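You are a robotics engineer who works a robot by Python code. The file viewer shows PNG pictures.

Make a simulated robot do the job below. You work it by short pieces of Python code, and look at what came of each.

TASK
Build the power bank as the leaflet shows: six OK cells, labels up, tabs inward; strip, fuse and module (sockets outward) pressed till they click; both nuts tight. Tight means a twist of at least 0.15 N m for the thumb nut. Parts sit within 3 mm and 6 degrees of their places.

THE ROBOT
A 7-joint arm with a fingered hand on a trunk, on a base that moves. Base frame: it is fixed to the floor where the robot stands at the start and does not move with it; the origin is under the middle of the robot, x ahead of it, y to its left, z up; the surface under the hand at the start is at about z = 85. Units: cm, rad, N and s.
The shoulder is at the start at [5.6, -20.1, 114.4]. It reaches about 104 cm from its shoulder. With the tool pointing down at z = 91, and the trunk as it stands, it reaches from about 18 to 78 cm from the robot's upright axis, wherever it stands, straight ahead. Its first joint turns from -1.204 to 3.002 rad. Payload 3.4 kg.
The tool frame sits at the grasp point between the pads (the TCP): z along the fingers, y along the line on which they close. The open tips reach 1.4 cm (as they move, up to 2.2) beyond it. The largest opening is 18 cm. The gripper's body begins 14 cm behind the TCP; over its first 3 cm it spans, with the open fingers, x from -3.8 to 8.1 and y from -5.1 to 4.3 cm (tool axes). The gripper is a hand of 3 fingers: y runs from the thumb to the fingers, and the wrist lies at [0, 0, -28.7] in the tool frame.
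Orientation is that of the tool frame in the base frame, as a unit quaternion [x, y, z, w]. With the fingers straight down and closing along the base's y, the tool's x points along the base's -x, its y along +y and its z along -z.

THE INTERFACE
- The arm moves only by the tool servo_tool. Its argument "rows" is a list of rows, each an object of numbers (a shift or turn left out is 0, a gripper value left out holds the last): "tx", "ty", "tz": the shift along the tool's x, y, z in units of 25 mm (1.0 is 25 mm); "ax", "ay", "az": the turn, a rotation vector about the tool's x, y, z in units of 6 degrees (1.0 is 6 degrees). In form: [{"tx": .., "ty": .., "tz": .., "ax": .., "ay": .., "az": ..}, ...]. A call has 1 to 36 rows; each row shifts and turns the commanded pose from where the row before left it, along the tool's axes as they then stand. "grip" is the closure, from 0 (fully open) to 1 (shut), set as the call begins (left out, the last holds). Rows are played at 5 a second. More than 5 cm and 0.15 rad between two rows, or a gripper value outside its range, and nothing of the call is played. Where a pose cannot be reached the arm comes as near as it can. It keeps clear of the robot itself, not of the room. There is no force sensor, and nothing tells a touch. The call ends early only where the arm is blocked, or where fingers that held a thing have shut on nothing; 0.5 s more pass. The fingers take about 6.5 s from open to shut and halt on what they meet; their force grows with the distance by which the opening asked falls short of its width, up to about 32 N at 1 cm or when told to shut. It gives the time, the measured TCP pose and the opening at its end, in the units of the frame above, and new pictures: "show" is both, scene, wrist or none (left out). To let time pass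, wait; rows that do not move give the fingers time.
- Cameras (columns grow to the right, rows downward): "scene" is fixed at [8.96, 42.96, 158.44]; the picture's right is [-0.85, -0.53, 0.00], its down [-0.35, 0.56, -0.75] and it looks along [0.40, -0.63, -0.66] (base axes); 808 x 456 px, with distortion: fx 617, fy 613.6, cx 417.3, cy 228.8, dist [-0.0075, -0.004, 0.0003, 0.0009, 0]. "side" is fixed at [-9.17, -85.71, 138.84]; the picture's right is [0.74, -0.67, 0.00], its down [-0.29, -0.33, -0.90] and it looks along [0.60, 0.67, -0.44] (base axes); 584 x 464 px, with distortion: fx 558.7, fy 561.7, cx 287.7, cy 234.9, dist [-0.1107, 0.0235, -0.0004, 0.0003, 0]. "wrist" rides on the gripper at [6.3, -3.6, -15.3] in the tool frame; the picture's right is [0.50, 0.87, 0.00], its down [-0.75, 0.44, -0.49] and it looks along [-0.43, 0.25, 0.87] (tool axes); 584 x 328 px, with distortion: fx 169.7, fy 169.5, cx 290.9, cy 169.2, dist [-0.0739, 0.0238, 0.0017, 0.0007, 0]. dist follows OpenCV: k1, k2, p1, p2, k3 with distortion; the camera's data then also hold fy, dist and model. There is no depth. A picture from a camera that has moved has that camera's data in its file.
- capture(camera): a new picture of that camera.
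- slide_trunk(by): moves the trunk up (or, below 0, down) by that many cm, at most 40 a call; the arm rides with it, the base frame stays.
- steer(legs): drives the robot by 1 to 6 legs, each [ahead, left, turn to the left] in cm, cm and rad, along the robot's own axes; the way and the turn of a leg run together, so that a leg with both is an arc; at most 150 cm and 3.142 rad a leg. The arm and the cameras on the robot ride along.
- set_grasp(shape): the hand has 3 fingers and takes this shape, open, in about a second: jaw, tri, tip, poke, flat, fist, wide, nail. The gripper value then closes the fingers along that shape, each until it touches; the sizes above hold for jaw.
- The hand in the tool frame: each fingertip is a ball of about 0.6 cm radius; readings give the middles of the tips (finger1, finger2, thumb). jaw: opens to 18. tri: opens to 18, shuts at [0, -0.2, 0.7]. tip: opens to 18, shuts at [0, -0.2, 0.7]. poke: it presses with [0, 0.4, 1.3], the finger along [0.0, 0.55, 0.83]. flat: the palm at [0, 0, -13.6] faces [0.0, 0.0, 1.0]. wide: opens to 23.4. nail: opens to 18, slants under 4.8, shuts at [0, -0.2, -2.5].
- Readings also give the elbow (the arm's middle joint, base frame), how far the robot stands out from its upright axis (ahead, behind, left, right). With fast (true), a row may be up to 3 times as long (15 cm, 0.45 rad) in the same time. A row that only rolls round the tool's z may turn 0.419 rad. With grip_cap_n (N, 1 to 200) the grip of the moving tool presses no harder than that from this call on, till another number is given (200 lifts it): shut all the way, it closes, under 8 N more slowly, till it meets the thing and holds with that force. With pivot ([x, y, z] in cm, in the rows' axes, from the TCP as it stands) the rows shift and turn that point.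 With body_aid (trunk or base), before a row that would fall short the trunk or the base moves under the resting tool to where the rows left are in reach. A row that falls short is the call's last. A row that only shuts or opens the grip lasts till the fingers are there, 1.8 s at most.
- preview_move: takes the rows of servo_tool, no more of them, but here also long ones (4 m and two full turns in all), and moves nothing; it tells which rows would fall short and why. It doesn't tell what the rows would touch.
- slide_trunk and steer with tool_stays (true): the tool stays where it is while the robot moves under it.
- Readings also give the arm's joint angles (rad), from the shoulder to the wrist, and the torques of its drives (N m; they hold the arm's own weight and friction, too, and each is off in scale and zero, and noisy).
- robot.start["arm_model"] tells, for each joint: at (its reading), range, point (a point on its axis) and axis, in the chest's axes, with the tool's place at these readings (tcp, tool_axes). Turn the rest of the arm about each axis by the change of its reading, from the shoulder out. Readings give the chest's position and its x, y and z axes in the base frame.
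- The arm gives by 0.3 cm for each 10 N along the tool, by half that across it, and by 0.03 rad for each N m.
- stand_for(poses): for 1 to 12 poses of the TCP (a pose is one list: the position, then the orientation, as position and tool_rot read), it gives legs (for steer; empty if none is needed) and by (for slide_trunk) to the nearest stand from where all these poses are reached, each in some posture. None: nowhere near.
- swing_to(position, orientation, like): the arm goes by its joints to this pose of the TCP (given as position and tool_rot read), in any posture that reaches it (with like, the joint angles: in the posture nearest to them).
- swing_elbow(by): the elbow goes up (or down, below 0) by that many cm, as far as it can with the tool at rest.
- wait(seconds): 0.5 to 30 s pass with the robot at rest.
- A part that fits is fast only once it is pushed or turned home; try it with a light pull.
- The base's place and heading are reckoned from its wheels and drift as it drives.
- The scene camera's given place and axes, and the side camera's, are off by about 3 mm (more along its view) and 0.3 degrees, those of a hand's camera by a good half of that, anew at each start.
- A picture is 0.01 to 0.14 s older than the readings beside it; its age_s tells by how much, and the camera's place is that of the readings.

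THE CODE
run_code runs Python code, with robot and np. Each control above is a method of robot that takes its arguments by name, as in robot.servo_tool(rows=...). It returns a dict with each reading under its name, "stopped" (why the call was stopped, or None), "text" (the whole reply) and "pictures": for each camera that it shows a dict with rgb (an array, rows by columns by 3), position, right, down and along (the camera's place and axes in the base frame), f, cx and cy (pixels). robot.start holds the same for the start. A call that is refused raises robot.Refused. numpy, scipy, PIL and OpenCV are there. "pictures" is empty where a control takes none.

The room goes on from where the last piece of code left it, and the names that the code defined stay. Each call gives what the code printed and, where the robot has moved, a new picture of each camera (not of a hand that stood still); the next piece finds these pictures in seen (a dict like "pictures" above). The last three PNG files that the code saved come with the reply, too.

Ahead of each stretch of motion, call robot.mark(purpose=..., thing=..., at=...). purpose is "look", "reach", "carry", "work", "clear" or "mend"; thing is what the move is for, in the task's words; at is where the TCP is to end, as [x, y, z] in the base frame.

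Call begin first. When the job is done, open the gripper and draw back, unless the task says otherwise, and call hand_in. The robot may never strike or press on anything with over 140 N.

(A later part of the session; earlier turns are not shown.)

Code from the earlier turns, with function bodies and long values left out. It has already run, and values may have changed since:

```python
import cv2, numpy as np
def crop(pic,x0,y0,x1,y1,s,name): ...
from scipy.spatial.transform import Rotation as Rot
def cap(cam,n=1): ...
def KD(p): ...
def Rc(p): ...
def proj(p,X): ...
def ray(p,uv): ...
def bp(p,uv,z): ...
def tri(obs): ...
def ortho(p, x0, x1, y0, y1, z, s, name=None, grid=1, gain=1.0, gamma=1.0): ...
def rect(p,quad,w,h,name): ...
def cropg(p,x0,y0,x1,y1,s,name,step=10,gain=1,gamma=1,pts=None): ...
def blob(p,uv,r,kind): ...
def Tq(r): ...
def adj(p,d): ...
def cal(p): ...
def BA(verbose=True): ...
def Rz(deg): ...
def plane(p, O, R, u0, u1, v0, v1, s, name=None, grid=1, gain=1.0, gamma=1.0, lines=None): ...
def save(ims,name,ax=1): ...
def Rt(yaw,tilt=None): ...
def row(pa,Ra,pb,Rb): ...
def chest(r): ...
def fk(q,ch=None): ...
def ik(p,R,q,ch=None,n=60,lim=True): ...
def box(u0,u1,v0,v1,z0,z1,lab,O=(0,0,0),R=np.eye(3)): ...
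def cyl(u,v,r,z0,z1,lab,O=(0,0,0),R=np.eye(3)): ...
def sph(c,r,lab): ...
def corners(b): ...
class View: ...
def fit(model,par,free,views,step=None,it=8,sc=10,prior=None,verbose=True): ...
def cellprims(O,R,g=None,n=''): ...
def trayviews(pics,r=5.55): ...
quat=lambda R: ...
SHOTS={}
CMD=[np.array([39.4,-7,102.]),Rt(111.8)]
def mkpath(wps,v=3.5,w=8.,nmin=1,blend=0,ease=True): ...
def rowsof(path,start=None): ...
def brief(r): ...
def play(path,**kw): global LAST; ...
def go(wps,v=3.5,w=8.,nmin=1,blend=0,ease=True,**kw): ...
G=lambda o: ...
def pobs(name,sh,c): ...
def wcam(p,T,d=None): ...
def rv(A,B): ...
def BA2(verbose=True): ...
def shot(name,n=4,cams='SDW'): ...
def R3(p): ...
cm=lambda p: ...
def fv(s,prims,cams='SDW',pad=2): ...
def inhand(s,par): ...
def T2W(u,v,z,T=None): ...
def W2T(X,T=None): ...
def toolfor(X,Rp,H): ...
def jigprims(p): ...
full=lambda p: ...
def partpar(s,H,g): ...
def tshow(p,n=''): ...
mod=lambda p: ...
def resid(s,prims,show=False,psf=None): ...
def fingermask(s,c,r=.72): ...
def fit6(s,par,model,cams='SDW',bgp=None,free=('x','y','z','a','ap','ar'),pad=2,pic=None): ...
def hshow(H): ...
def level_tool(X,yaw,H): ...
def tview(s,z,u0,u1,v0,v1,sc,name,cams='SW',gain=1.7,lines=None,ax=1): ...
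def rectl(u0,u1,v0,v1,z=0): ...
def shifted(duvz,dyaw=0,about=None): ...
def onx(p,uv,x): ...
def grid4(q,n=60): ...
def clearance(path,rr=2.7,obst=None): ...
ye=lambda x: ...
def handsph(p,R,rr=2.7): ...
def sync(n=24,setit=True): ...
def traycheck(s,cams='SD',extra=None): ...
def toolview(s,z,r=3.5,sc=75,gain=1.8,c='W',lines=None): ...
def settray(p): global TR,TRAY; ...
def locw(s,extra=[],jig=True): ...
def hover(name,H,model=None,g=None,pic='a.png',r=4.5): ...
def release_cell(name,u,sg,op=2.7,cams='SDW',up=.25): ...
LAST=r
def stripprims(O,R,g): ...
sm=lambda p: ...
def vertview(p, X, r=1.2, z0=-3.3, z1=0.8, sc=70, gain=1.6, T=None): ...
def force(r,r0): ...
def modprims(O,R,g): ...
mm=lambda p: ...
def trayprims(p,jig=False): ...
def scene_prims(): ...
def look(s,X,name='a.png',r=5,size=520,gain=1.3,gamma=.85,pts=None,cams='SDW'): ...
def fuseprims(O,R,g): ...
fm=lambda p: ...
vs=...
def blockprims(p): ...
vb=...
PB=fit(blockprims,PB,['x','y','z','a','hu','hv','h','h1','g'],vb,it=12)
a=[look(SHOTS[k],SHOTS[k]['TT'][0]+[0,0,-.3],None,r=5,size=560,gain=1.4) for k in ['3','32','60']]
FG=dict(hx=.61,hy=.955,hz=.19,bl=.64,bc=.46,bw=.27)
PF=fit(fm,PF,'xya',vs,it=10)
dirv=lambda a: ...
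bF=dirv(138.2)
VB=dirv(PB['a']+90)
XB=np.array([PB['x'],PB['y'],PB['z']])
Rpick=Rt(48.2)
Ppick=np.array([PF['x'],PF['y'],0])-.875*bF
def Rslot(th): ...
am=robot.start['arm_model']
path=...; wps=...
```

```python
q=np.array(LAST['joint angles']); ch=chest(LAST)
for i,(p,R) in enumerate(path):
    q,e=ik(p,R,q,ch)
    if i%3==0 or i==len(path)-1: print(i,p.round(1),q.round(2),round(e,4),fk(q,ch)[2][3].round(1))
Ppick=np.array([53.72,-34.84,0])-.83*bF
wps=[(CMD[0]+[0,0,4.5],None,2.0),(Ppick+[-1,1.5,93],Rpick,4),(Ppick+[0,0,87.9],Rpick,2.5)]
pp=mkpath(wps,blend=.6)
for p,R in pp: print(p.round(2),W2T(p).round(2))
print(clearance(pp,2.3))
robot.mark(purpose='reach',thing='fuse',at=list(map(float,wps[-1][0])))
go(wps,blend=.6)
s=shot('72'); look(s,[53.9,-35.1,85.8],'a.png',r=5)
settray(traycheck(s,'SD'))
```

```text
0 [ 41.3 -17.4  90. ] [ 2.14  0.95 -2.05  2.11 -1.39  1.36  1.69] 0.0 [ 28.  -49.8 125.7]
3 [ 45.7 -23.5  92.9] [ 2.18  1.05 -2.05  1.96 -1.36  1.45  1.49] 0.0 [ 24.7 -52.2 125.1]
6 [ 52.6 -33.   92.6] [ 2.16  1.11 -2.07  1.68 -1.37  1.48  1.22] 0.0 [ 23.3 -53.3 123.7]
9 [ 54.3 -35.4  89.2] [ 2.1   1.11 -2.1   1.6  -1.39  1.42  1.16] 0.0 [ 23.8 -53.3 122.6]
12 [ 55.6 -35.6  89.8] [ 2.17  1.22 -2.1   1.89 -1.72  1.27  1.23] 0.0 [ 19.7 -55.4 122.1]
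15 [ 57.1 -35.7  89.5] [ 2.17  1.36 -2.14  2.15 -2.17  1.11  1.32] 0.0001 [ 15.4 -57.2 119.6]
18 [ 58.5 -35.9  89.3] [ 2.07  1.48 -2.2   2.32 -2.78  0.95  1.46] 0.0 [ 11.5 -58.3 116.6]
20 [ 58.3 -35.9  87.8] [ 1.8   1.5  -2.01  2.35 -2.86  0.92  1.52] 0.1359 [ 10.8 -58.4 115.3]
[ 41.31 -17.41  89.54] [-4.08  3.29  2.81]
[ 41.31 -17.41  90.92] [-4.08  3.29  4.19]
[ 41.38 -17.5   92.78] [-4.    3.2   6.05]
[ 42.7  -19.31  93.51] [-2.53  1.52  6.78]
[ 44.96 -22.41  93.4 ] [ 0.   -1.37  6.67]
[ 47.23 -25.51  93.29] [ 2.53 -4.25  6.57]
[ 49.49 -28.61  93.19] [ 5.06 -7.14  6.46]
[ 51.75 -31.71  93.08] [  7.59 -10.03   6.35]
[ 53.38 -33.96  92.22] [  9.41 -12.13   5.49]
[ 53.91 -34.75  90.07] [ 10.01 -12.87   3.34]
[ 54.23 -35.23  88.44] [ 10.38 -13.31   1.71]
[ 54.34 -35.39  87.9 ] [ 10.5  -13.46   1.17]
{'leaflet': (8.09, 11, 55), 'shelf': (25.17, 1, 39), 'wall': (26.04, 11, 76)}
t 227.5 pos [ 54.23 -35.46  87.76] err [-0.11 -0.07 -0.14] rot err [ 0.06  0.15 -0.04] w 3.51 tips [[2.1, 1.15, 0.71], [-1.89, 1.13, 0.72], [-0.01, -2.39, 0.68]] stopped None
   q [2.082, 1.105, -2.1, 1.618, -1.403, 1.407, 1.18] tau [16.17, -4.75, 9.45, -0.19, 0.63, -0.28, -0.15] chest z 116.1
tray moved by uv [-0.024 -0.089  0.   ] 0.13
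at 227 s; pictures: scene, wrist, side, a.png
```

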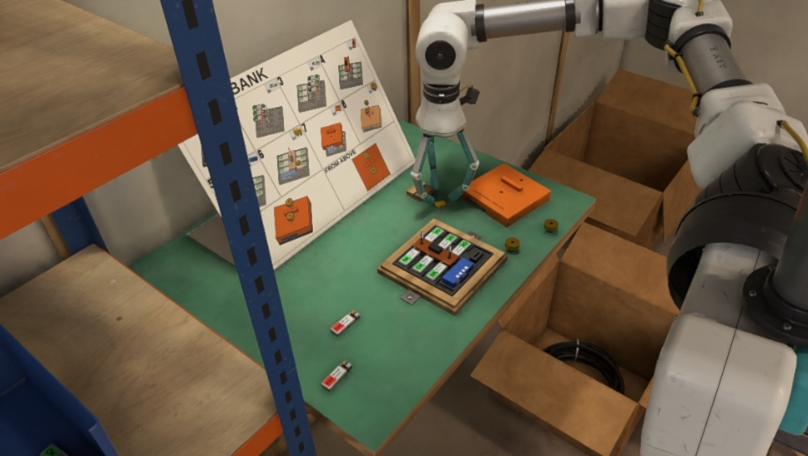

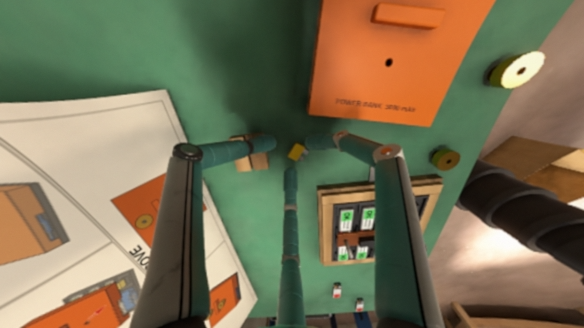

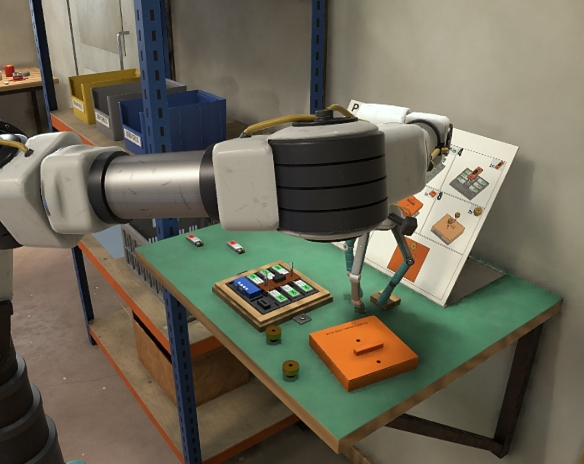

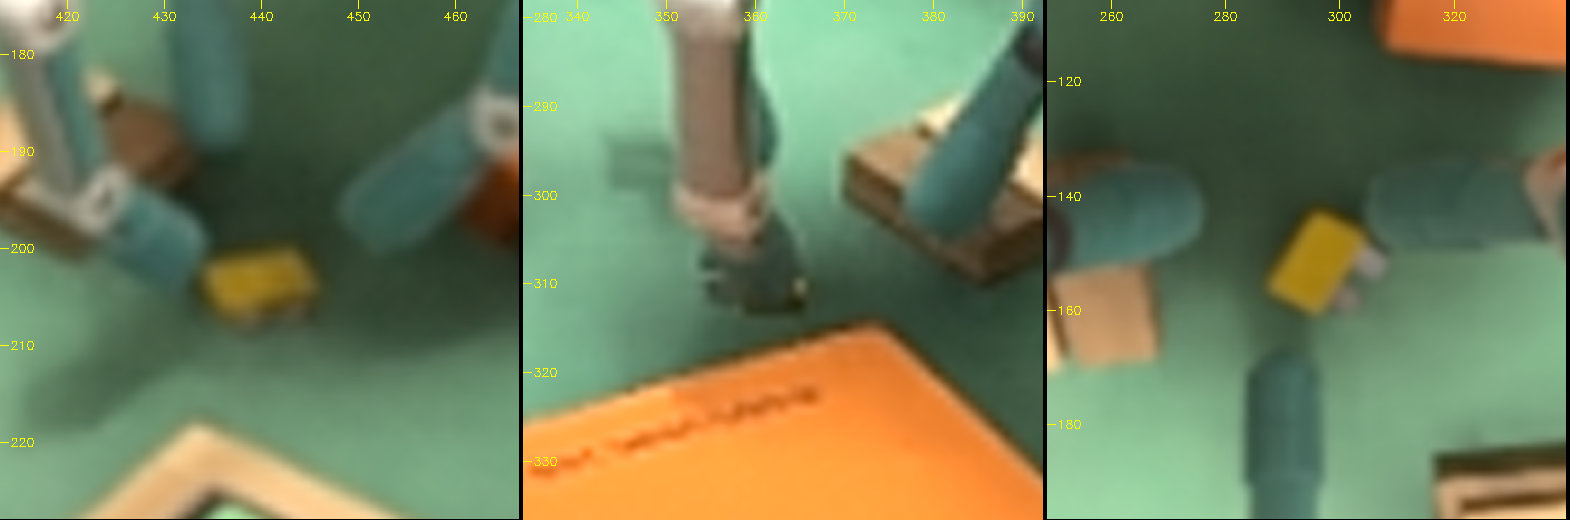

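```python
print(s['TT'][0]-CMD[0], s['M']-CMD[0])
for c in 'WS': 
    p=fit6(s,PF,fm,c,free='xya'); print(c,{k:round(float(p[k]),3) for k in 'xyza'})
p=fit6(s,PB,blockprims,'W',free='xya'); print({k:round(float(p[k]),3) for k in 'xyza'})
# self motion at the slot pose
def swivel(p,R,q,ch,d,n=14):
    q,e=ik(p,R,q,ch,lim=False); 
    for i in range(n):
        t,Rr,P,A=fk(q,ch); J=np.r_[np.cross(A,t-P).T/30,A.T]; N=np.linalg.svd(J)[2][-1]
        if (fk(q+1e-3*N,ch)[2][3][2]-P[3][2])*d<0: N=-N
        if i%2==0: print(q.round(2),P[3].round(1))
        q,e=ik(p,R,q+.12*N,ch,lim=False)
q0=np.array([2.07,1.48,-2.2,2.32,-2.78,.95,1.46]); ch=chest(LAST)
for dz in (0,8):
    c2=(ch[0]+[0,0,dz],ch[1]); print('dz',dz)
    swivel(XB+[-.5,0,1.5],Rslot(64),q0,c2,1,8); swivel(XB+[-.5,0,1.5],Rslot(64),q0,c2,-1,8)
```

```text
[-0.04346079 -0.11459358 -0.16034574] [-0.04346079 -0.11459358 -0.16034574]
W {'x': 53.775, 'y': -34.953, 'z': 85.35, 'a': 138.28}
S {'x': 53.844, 'y': -34.905, 'z': 85.35, 'a': 141.778}
{'x': 58.75, 'y': -35.965, 'z': 86.257, 'a': -6.312}
dz 0
[ 2.01  1.49 -2.23  2.35 -2.98  0.92  1.55] [ 11.2 -58.4 115.9]
[ 2.17  1.46 -2.41  2.35 -2.99  0.93  1.59] [ 11.8 -58.3 116.7]
[ 2.32  1.42 -2.58  2.35 -3.01  0.93  1.65] [ 12.6 -58.1 118.1]
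[ 2.44  1.35 -2.73  2.36 -3.04  0.95  1.75] [ 14.2 -57.5 120.5]
[ 2.01  1.49 -2.23  2.35 -2.98  0.92  1.55] [ 11.2 -58.4 115.9]
[ 1.84  1.5  -2.06  2.34 -2.97  0.92  1.53] [ 10.9 -58.4 115.3]
[ 1.68  1.51 -1.89  2.34 -2.96  0.92  1.51] [ 10.6 -58.4 114.9]
[ 1.51  1.51 -1.72  2.34 -2.96  0.92  1.49] [ 10.4 -58.5 114.5]
dz 8
[ 1.81  1.33 -2.3   2.27 -3.28  0.99  1.86] [ 16.8 -57.  123.3]
[ 1.95  1.27 -2.47  2.27 -3.3   1.01  1.94] [ 18.6 -56.4 125. ]
[ 2.05  1.19 -2.63  2.28 -3.32  1.05  2.05] [ 20.9 -55.3 127.1]
[ 2.12  1.07 -2.76  2.28 -3.34  1.1   2.18] [ 24.  -53.4 129.6]
[ 1.81  1.33 -2.3   2.27 -3.28  0.99  1.86] [ 16.8 -57.  123.3]
[ 1.66  1.37 -2.13  2.27 -3.26  0.97  1.8 ] [ 15.6 -57.4 122. ]
[ 1.51  1.39 -1.96  2.26 -3.25  0.95  1.75] [ 14.7 -57.5 121. ]
[ 1.35  1.4  -1.78  2.26 -3.24  0.94  1.71] [ 13.9 -57.7 120.2]
at 227 s; pictures: none, as the robot has not moved
```

```python
PF.update(x=53.78,y=-34.9,a=138.2)
rfree=LAST
Ppick=np.array([PF['x'],PF['y'],0])-.92*bF
robot.mark(purpose='reach',thing='fuse',at=list(map(float,Ppick+[0,0,86.45])))
r=go([(Ppick+[0,0,86.45],Rpick)],v=.6,grip=G(2.6),grip_cap_n=5)
print(force(r,rfree))
s=shot('73'); look(s,[53.9,-35.1,85.6],'a.png',r=3.5,gain=1.7)
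print(s['M']-CMD[0])
for c in 'WS': 
    p=fit6(s,PF,fm,c,free='xya'); print(c,{k:round(float(p[k]),3) for k in 'xyza'}, ((s['tips']-[p['x'],p['y'],p['z']])@R3(p)).round(2).tolist())
```

```text
t 228.7 pos [ 54.39 -35.55  86.47] err [-0.08 -0.04  0.02] rot err [ 0.06  0.15 -0.04] w 2.67 tips [[1.77, 1.01, 0.74], [-1.63, 0.87, 0.72], [0.01, -1.9, 0.77]] stopped None
   q [2.058, 1.103, -2.101, 1.613, -1.412, 1.382, 1.178] tau [15.6, -5.26, 9.05, 0.01, 0.5, -0.23, -0.17] chest z 116.11
[-0.3 -0.7  1.5]
[-0.00574907 -0.10271497  0.06413317]
W {'x': 53.786, 'y': -34.886, 'z': 85.35, 'a': 138.003} [[0.06, 1.81, 0.38], [-0.07, -1.59, 0.4], [-2.84, 0.04, 0.35]]
S {'x': 53.847, 'y': -34.971, 'z': 85.35, 'a': 136.222} [[0.11, 1.79, 0.38], [0.09, -1.61, 0.4], [-2.74, -0.07, 0.35]]
at 229 s; pictures: scene, wrist, side, a.png
```

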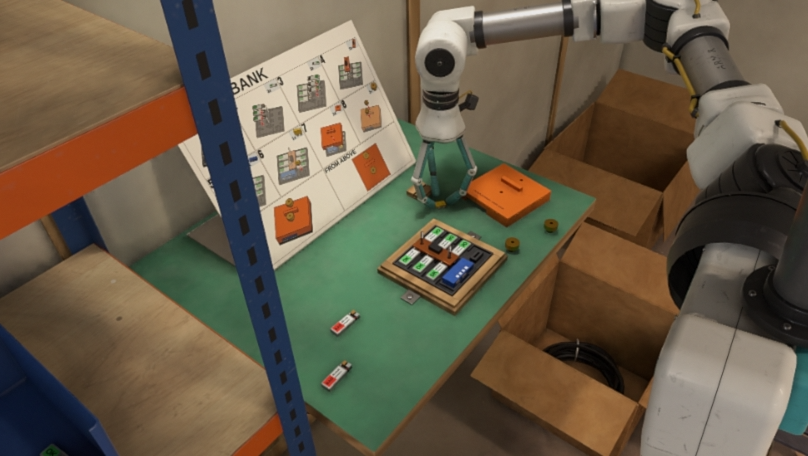

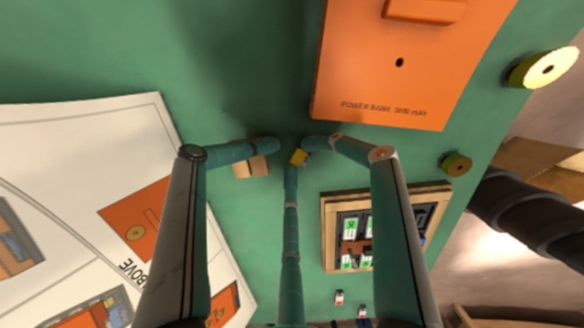

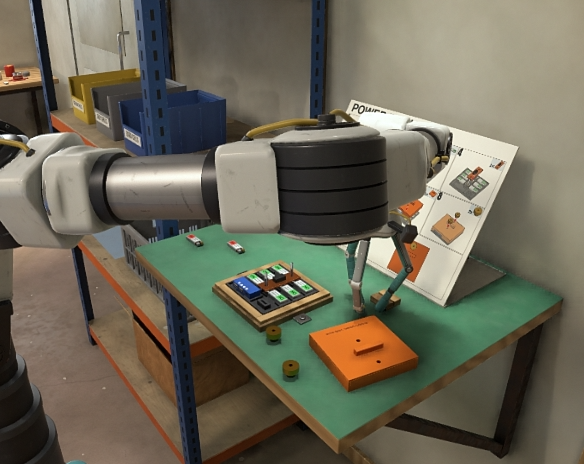

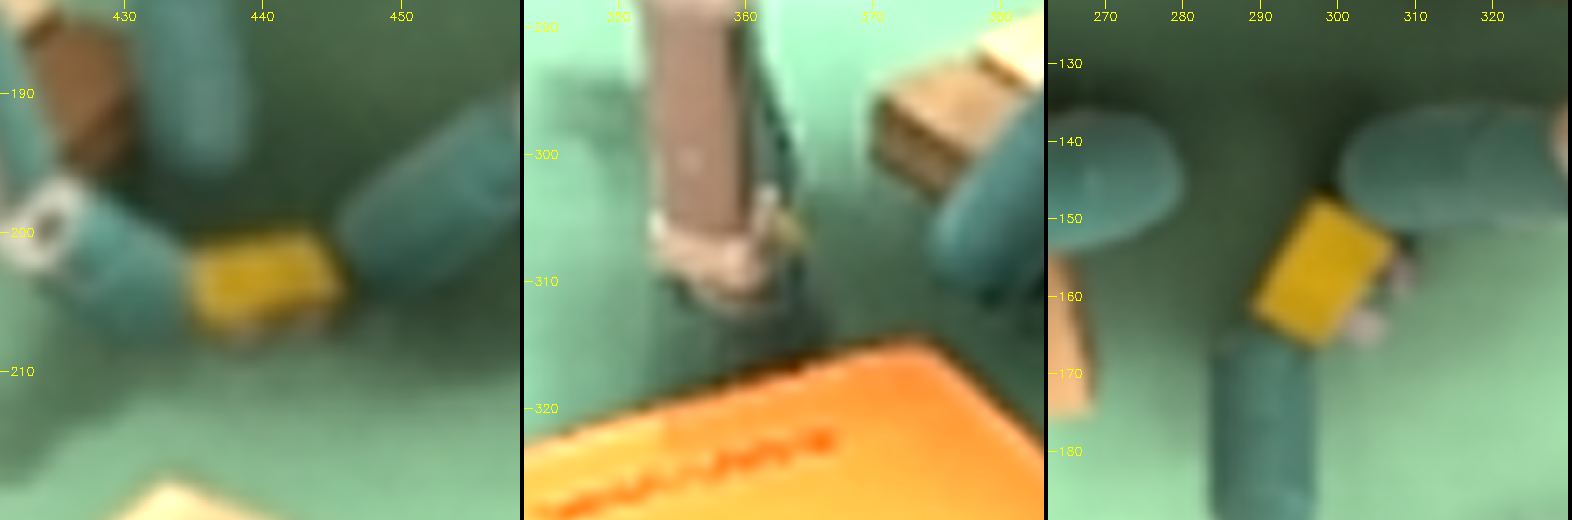

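```python
p0=CMD[0].copy()
r=play([(p0+[0.02,0.02,-.06],Rpick),(p0+[0.03,0.03,-.12],Rpick)]+[(p0+[0.03,0.03,-.12],Rpick)]*3,grip=G(1.25),grip_cap_n=5)
print(force(r,rfree))
s=shot('74'); look(s,[53.9,-35.1,85.6],'a.png',r=3.5,gain=1.7)
print(s['M']-CMD[0])
for c in 'WS': 
    p=fit6(s,PF,fm,c,free='xya'); print(c,{k:round(float(p[k]),3) for k in 'xyza'}, ((s['tips']-[p['x'],p['y'],p['z']])@R3(p)).round(2).tolist())
```

```text
t 234.6 pos [ 54.43 -35.59  86.21] err [-0.07 -0.11 -0.12] rot err [ 0.06  0.15 -0.04] w 1.78 tips [[1.19, 0.27, 0.62], [-1.43, 0.5, 0.61], [-0.01, -0.95, 0.37]] stopped None
   q [2.066, 1.096, -2.124, 1.609, -1.405, 1.37, 1.176] tau [15.25, -5.43, 8.1, -0.42, 0.57, -0.25, -0.15] chest z 116.15
[-0.8 -0.3  3. ]
[-0.0023587  -0.01718465 -0.03782712]
W {'x': 54.072, 'y': -35.24, 'z': 85.35, 'a': 138.417} [[-0.21, 1.09, 0.35], [0.02, -1.53, 0.36], [-1.43, -0.1, 0.6]]
S {'x': 54.07, 'y': -34.975, 'z': 85.35, 'a': 145.067} [[-0.23, 1.33, 0.35], [-0.31, -1.3, 0.36], [-1.59, 0.28, 0.6]]
at 235 s; pictures: scene, wrist, side, a.png
```

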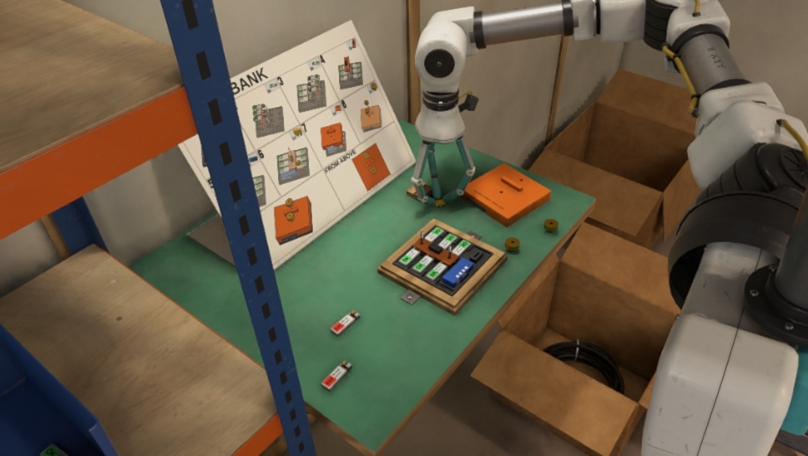

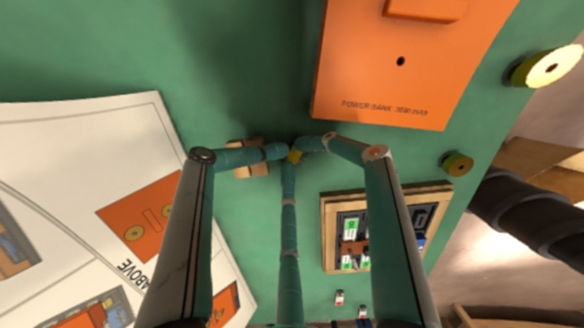

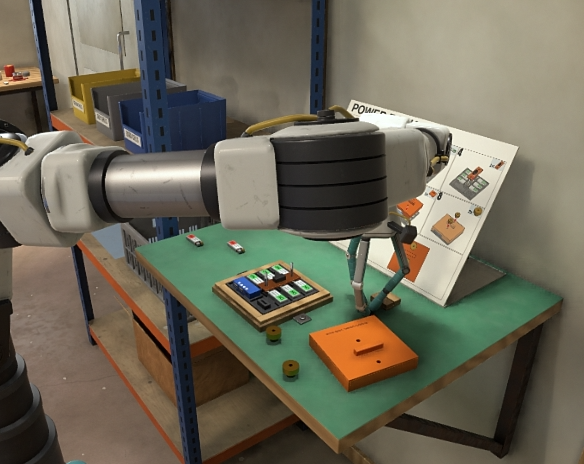

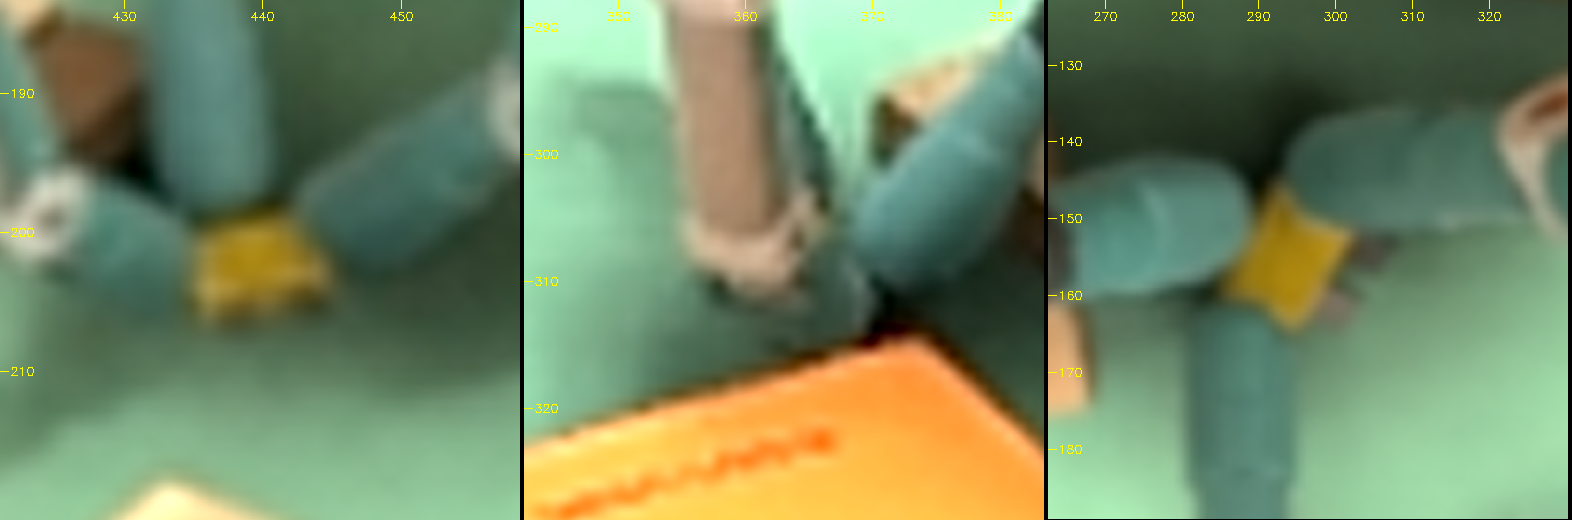

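```python
def fshow(s,p,n=''):
    print(n,{k:round(float(p[k]),2) for k in ['x','y','z','a','ap','ar']}, 'tips in fuse',((s['tips']-[p['x'],p['y'],p['z']])@R3(p)).round(2).tolist())
def fedges(p):
    O=np.array([p['x'],p['y'],p['z']]);R=R3(p);L=[]
    for b in fm(p):
        for z in ((b[1][2],b[2][2]) if b[3]=='fbody' else (0,)):
            L.append(np.array([[b[1][0],b[1][1],z],[b[2][0],b[1][1],z],[b[2][0],b[2][1],z],[b[1][0],b[2][1],z],[b[1][0],b[1][1],z]])@R.T+O)
    return L
def over(s,X,L,name='a.png',r=2.5,size=520,gain=1.6,cams='SDW',both=True):
    ims=[];raw=[]
    for c in cams:
        p=cal(s[c]); u,v=proj(p,np.array(X,float)); h=r*p['f']/((np.array(X)-p['position'])@p['along']); k=size/(2*h)
        M=np.array([[1/k,0,u-h],[0,1/k,v-h]])
        im=cv2.warpAffine(s[c].get('f32',s[c]['rgb']).astype(np.float32),M,(size,size),flags=cv2.INTER_CUBIC|cv2.WARP_INVERSE_MAP)
        im=np.ascontiguousarray(np.clip(im*gain,0,255).astype(np.uint8)); raw.append(im.copy())
        for l in L: cv2.polylines(im,[np.int32((proj(p,np.array(l))-[u-h,v-h])*k*16)],False,(255,0,255),1,cv2.LINE_AA,4)
        for t in s['tips']: cv2.circle(im,tuple(map(int,(proj(p,t)-[u-h,v-h])*k)),3,(255,255,255),-1)
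        ims.append(im)
    return save([save(raw,None),save(ims,None)],name,0) if both else save(ims,name)
p=dict(PF,x=54.03,y=-35.1)
for fr in ('xya',('x','y','z','a','ap','ar')):
    p=fit6(s,p,fm,'SW',free=fr); fshow(s,p)
over(s,[p['x'],p['y'],p['z']],fedges(p));
```

```text
{'x': 54.07, 'y': -35.22, 'z': 85.35, 'a': 139.35, 'ap': 0.0, 'ar': 0.0} tips in fuse [[-0.2, 1.11, 0.35], [-0.02, -1.52, 0.36], [-1.45, -0.07, 0.6]]
 {'x': 54.1, 'y': -35.2, 'z': 85.3, 'a': 139.69, 'ap': 3.53, 'ar': 3.42} tips in fuse [[-0.22, 1.17, 0.31], [-0.05, -1.45, 0.49], [-1.48, 0.01, 0.55]]
at 235 s; pictures: a.png
```

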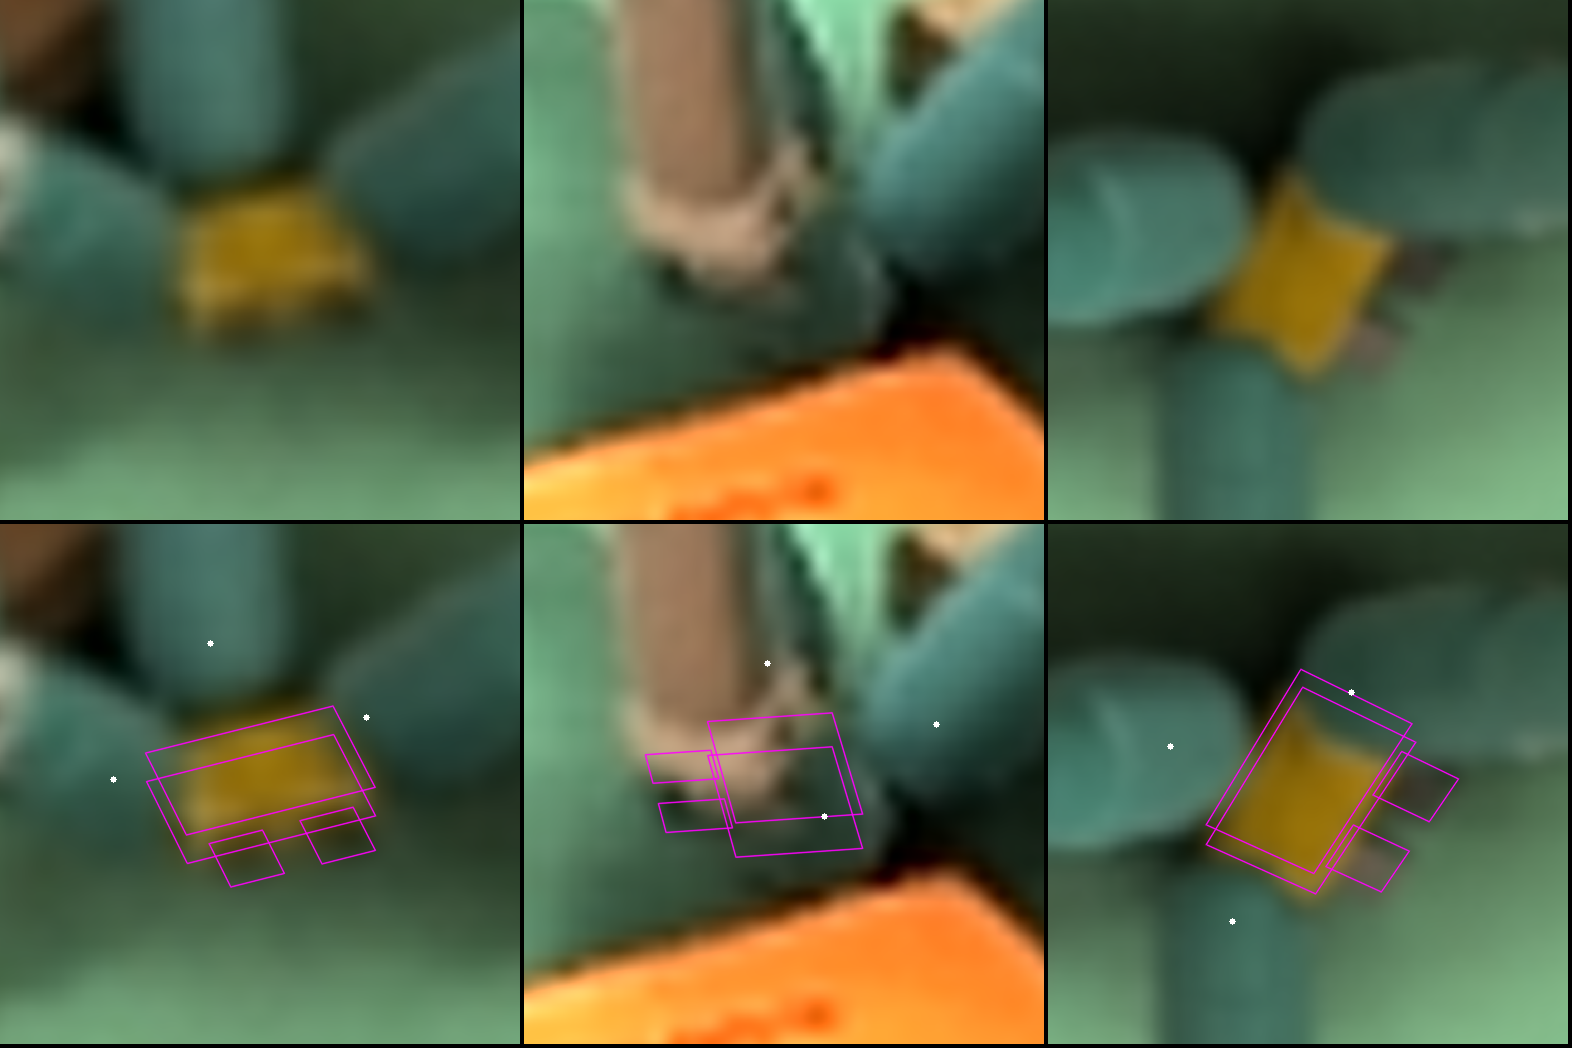

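```python
PFh=dict(p)
piv=s['tips'][:2].mean(0)
def about(piv,rv_,d=(0,0,0)):
    Q=Rot.from_rotvec(np.radians(rv_)).as_matrix(); return piv+Q@(CMD[0]-piv)+np.array(d), Q@CMD[1]
ax=np.cross([0,0,-1],bF)
robot.mark(purpose='carry',thing='fuse',at=list(map(float,XB+[0,0,1.5])))
a=about(piv,10*ax,np.array([0,0,-.25])-.08*bF)
r=go([a],w=3,ease=False); print(force(r,rfree))
s=shot('75')
p=dict(PFh)
for fr in ('xya',('x','y','z','a','ap','ar')):
    p=fit6(s,p,fm,'SW',free=fr); fshow(s,p)
over(s,[p['x'],p['y'],p['z']],fedges(p));
```

```text
t 236.0 pos [ 54.66 -35.64  86.34] err [ 0.03 -0.03  0.34] rot err [-0.09  0.02 -0.1 ] w 1.83 tips [[1.25, 0.39, 0.58], [-1.29, 0.46, 0.57], [-0.05, -0.79, 0.4]] stopped None
   q [1.993, 1.058, -2.101, 1.428, -1.23, 1.44, 1.011] tau [13.12, -4.65, 6.31, 0.44, 0.21, -0.79, -0.16] chest z 116.18
[ 0.1 -0.5  7.1]
 {'x': 54.32, 'y': -35.19, 'z': 85.3, 'a': 142.28, 'ap': 3.53, 'ar': 3.42} tips in fuse [[-0.11, 1.4, 0.46], [-0.23, -1.13, 0.63], [-1.39, 0.19, 0.43]]
 {'x': 54.26, 'y': -35.21, 'z': 85.29, 'a': 142.06, 'ap': -1.42, 'ar': 2.75} tips in fuse [[-0.1, 1.35, 0.5], [-0.2, -1.19, 0.65], [-1.38, 0.13, 0.56]]
at 236 s; pictures: scene, wrist, side, a.png
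```

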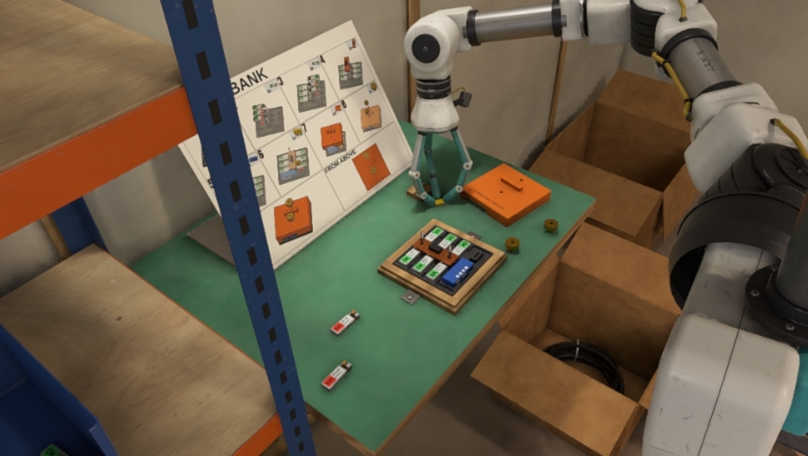

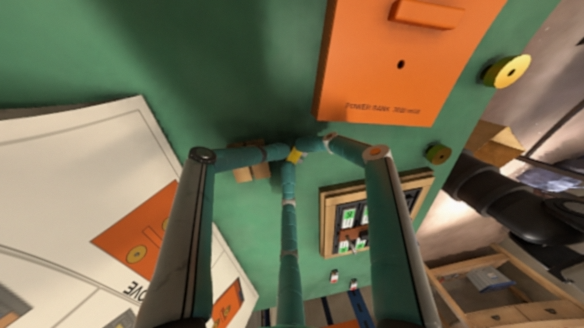

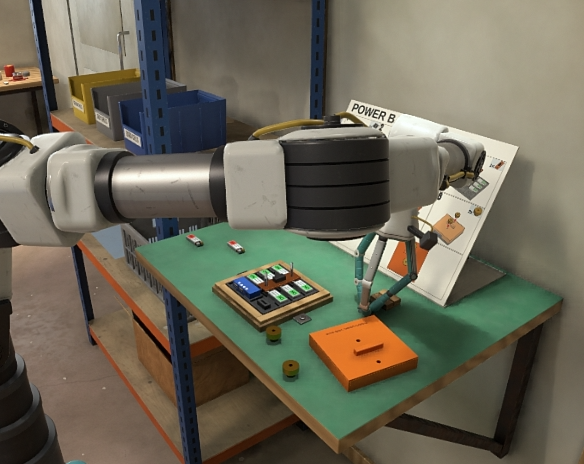

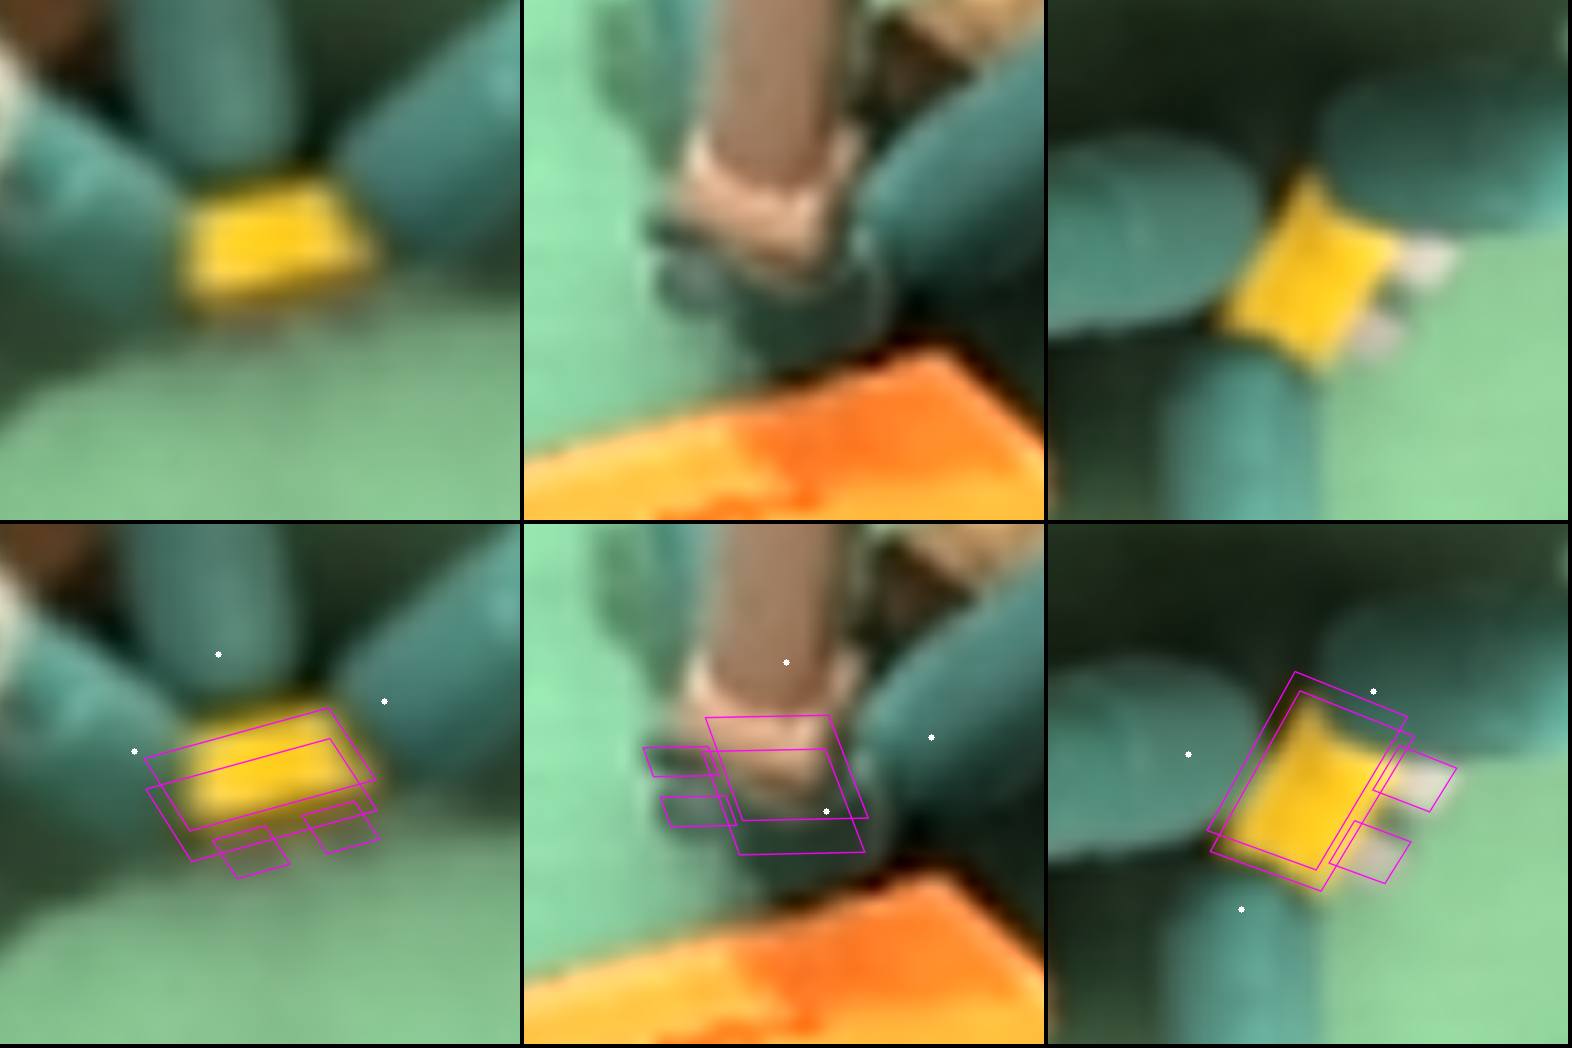

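```python
PFh=dict(p); H=inhand(s,p)
r=go([(CMD[0]+[0,0,1.8],None)],v=.7); print(force(r,rfree))
s=shot('76')
p=partpar(s,H,FG); fshow(s,p,'pred')
over(s,[p['x'],p['y'],p['z']-.5],fedges(p),r=3.5);
```

```text
t 237.3 pos [ 54.56 -35.62  87.76] err [-0.07 -0.01 -0.04] rot err [ 0.03  0.07 -0.06] w 1.74 tips [[1.25, 0.44, 0.61], [-1.21, 0.32, 0.56], [0.06, -0.79, 0.45]] stopped None
   q [2.016, 1.063, -2.089, 1.435, -1.229, 1.471, 1.019] tau [17.93, -5.04, 9.46, -0.36, 0.94, -0.04, -0.13] chest z 116.14
[ 0.6  0.4 -2.9]
pred {'x': 54.15, 'y': -35.11, 'z': 86.72, 'a': 141.96, 'ap': -1.46, 'ar': 2.69} tips in fuse [[-0.04, 1.34, 0.48], [-0.34, -1.1, 0.63], [-1.36, 0.24, 0.51]]
at 238 s; pictures: scene, wrist, side, a.png
```

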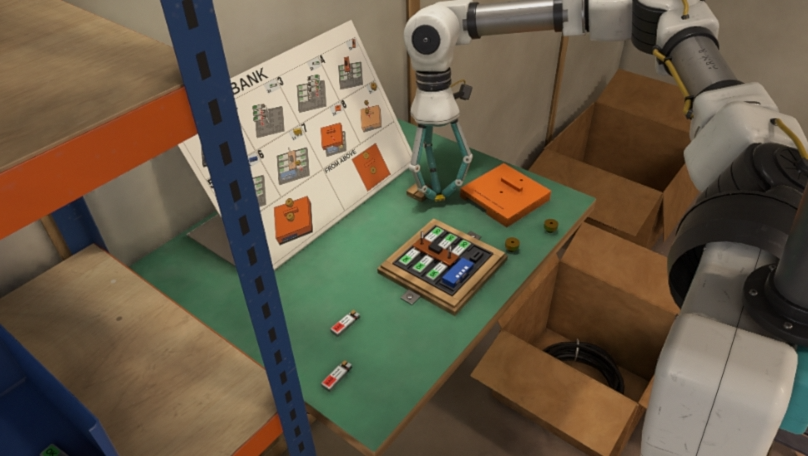

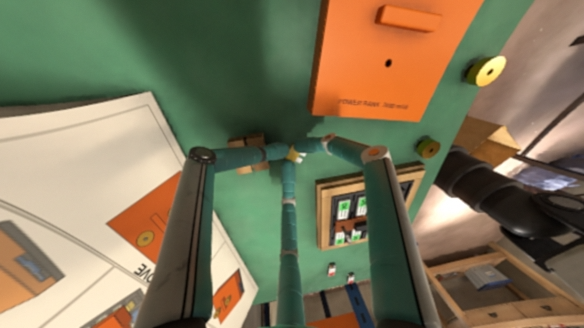

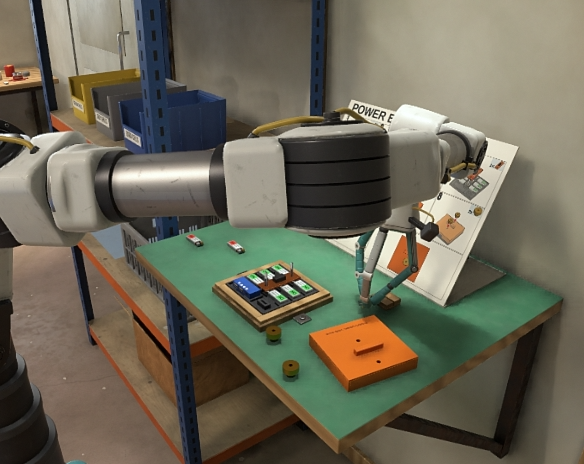

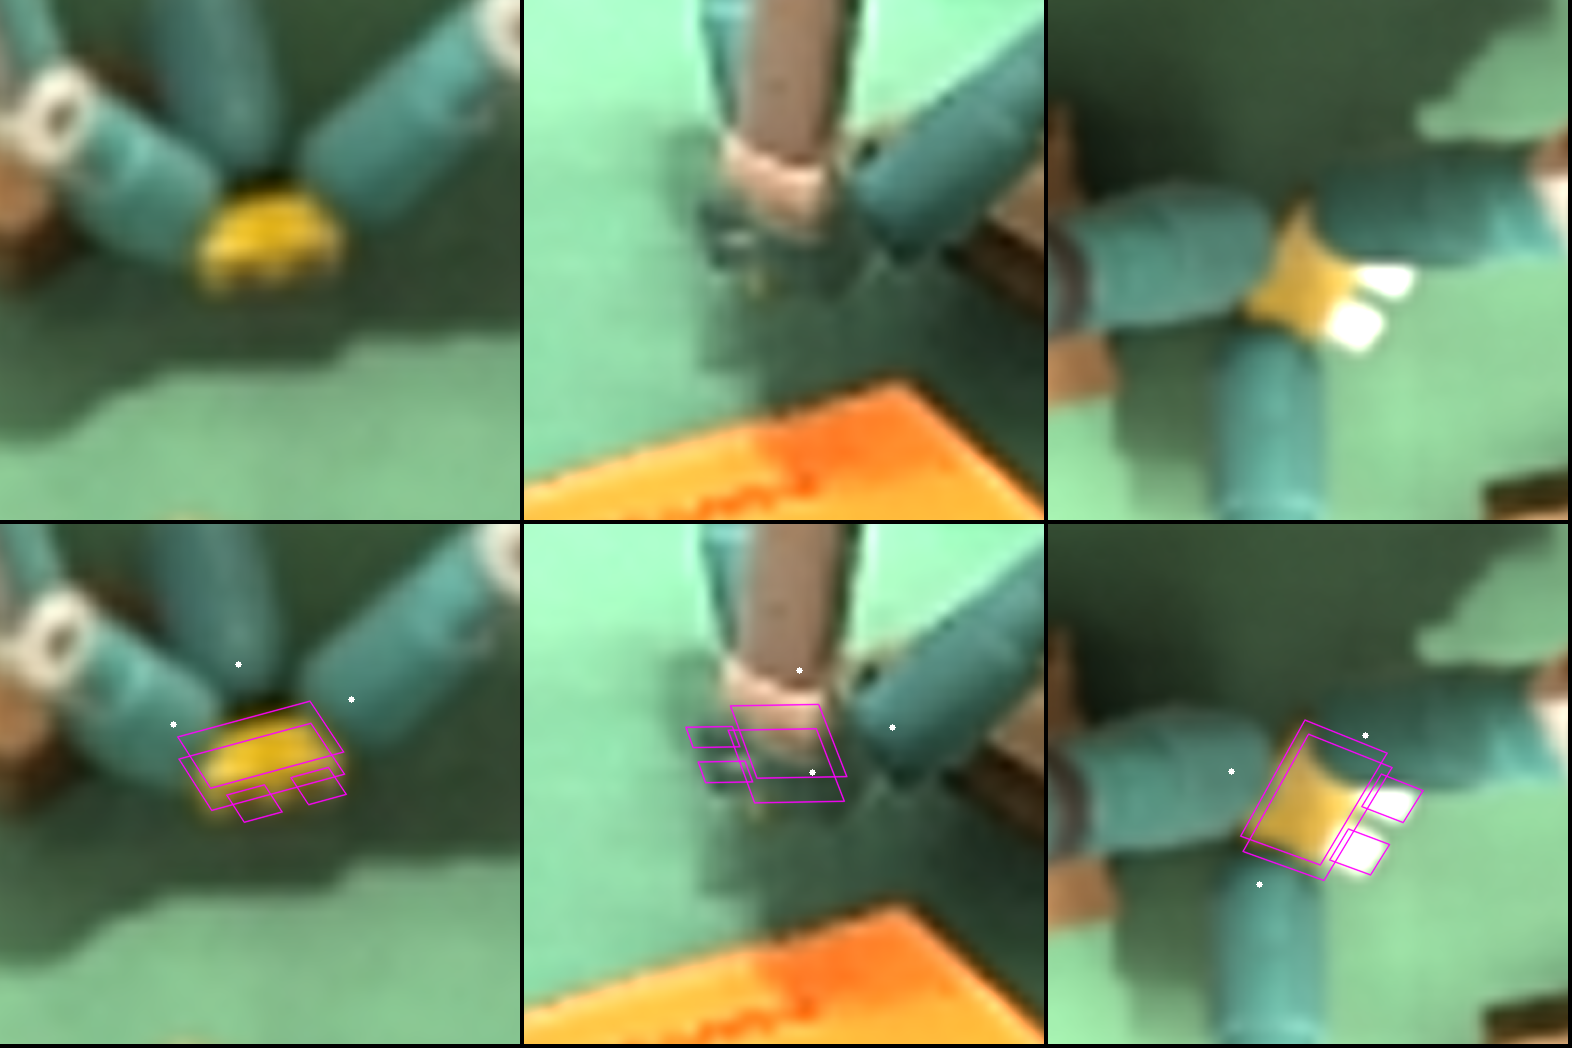

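```python
for a0 in (0,-10,-20):
    p=partpar(s,H,FG); p['ap']=a0; p['z']-=.1
    p=fit6(s,p,fm,'SW'); fshow(s,p)
im1=over(s,[p['x'],p['y'],p['z']],fedges(p),None,r=2.5)
s2=shot('77')
im2=over(s2,[p['x'],p['y'],p['z']],[],None,r=2.5,both=False)
save([im1,im2],'a.png',0);
```

```text
{'x': 54.22, 'y': -35.18, 'z': 86.55, 'a': 140.54, 'ap': -12.59, 'ar': 3.05} tips in fuse [[0.15, 1.34, 0.63], [-0.06, -1.1, 0.84], [-1.12, 0.22, 0.92]]
 {'x': 54.22, 'y': -35.18, 'z': 86.53, 'a': 140.63, 'ap': -14.2, 'ar': 5.37} tips in fuse [[0.18, 1.36, 0.59], [-0.04, -1.07, 0.9], [-1.08, 0.26, 0.95]]
 {'x': 54.23, 'y': -35.17, 'z': 86.53, 'a': 141.19, 'ap': -13.95, 'ar': 4.27} tips in fuse [[0.19, 1.36, 0.61], [-0.05, -1.07, 0.88], [-1.08, 0.26, 0.95]]
at 238 s; pictures: a.png
```

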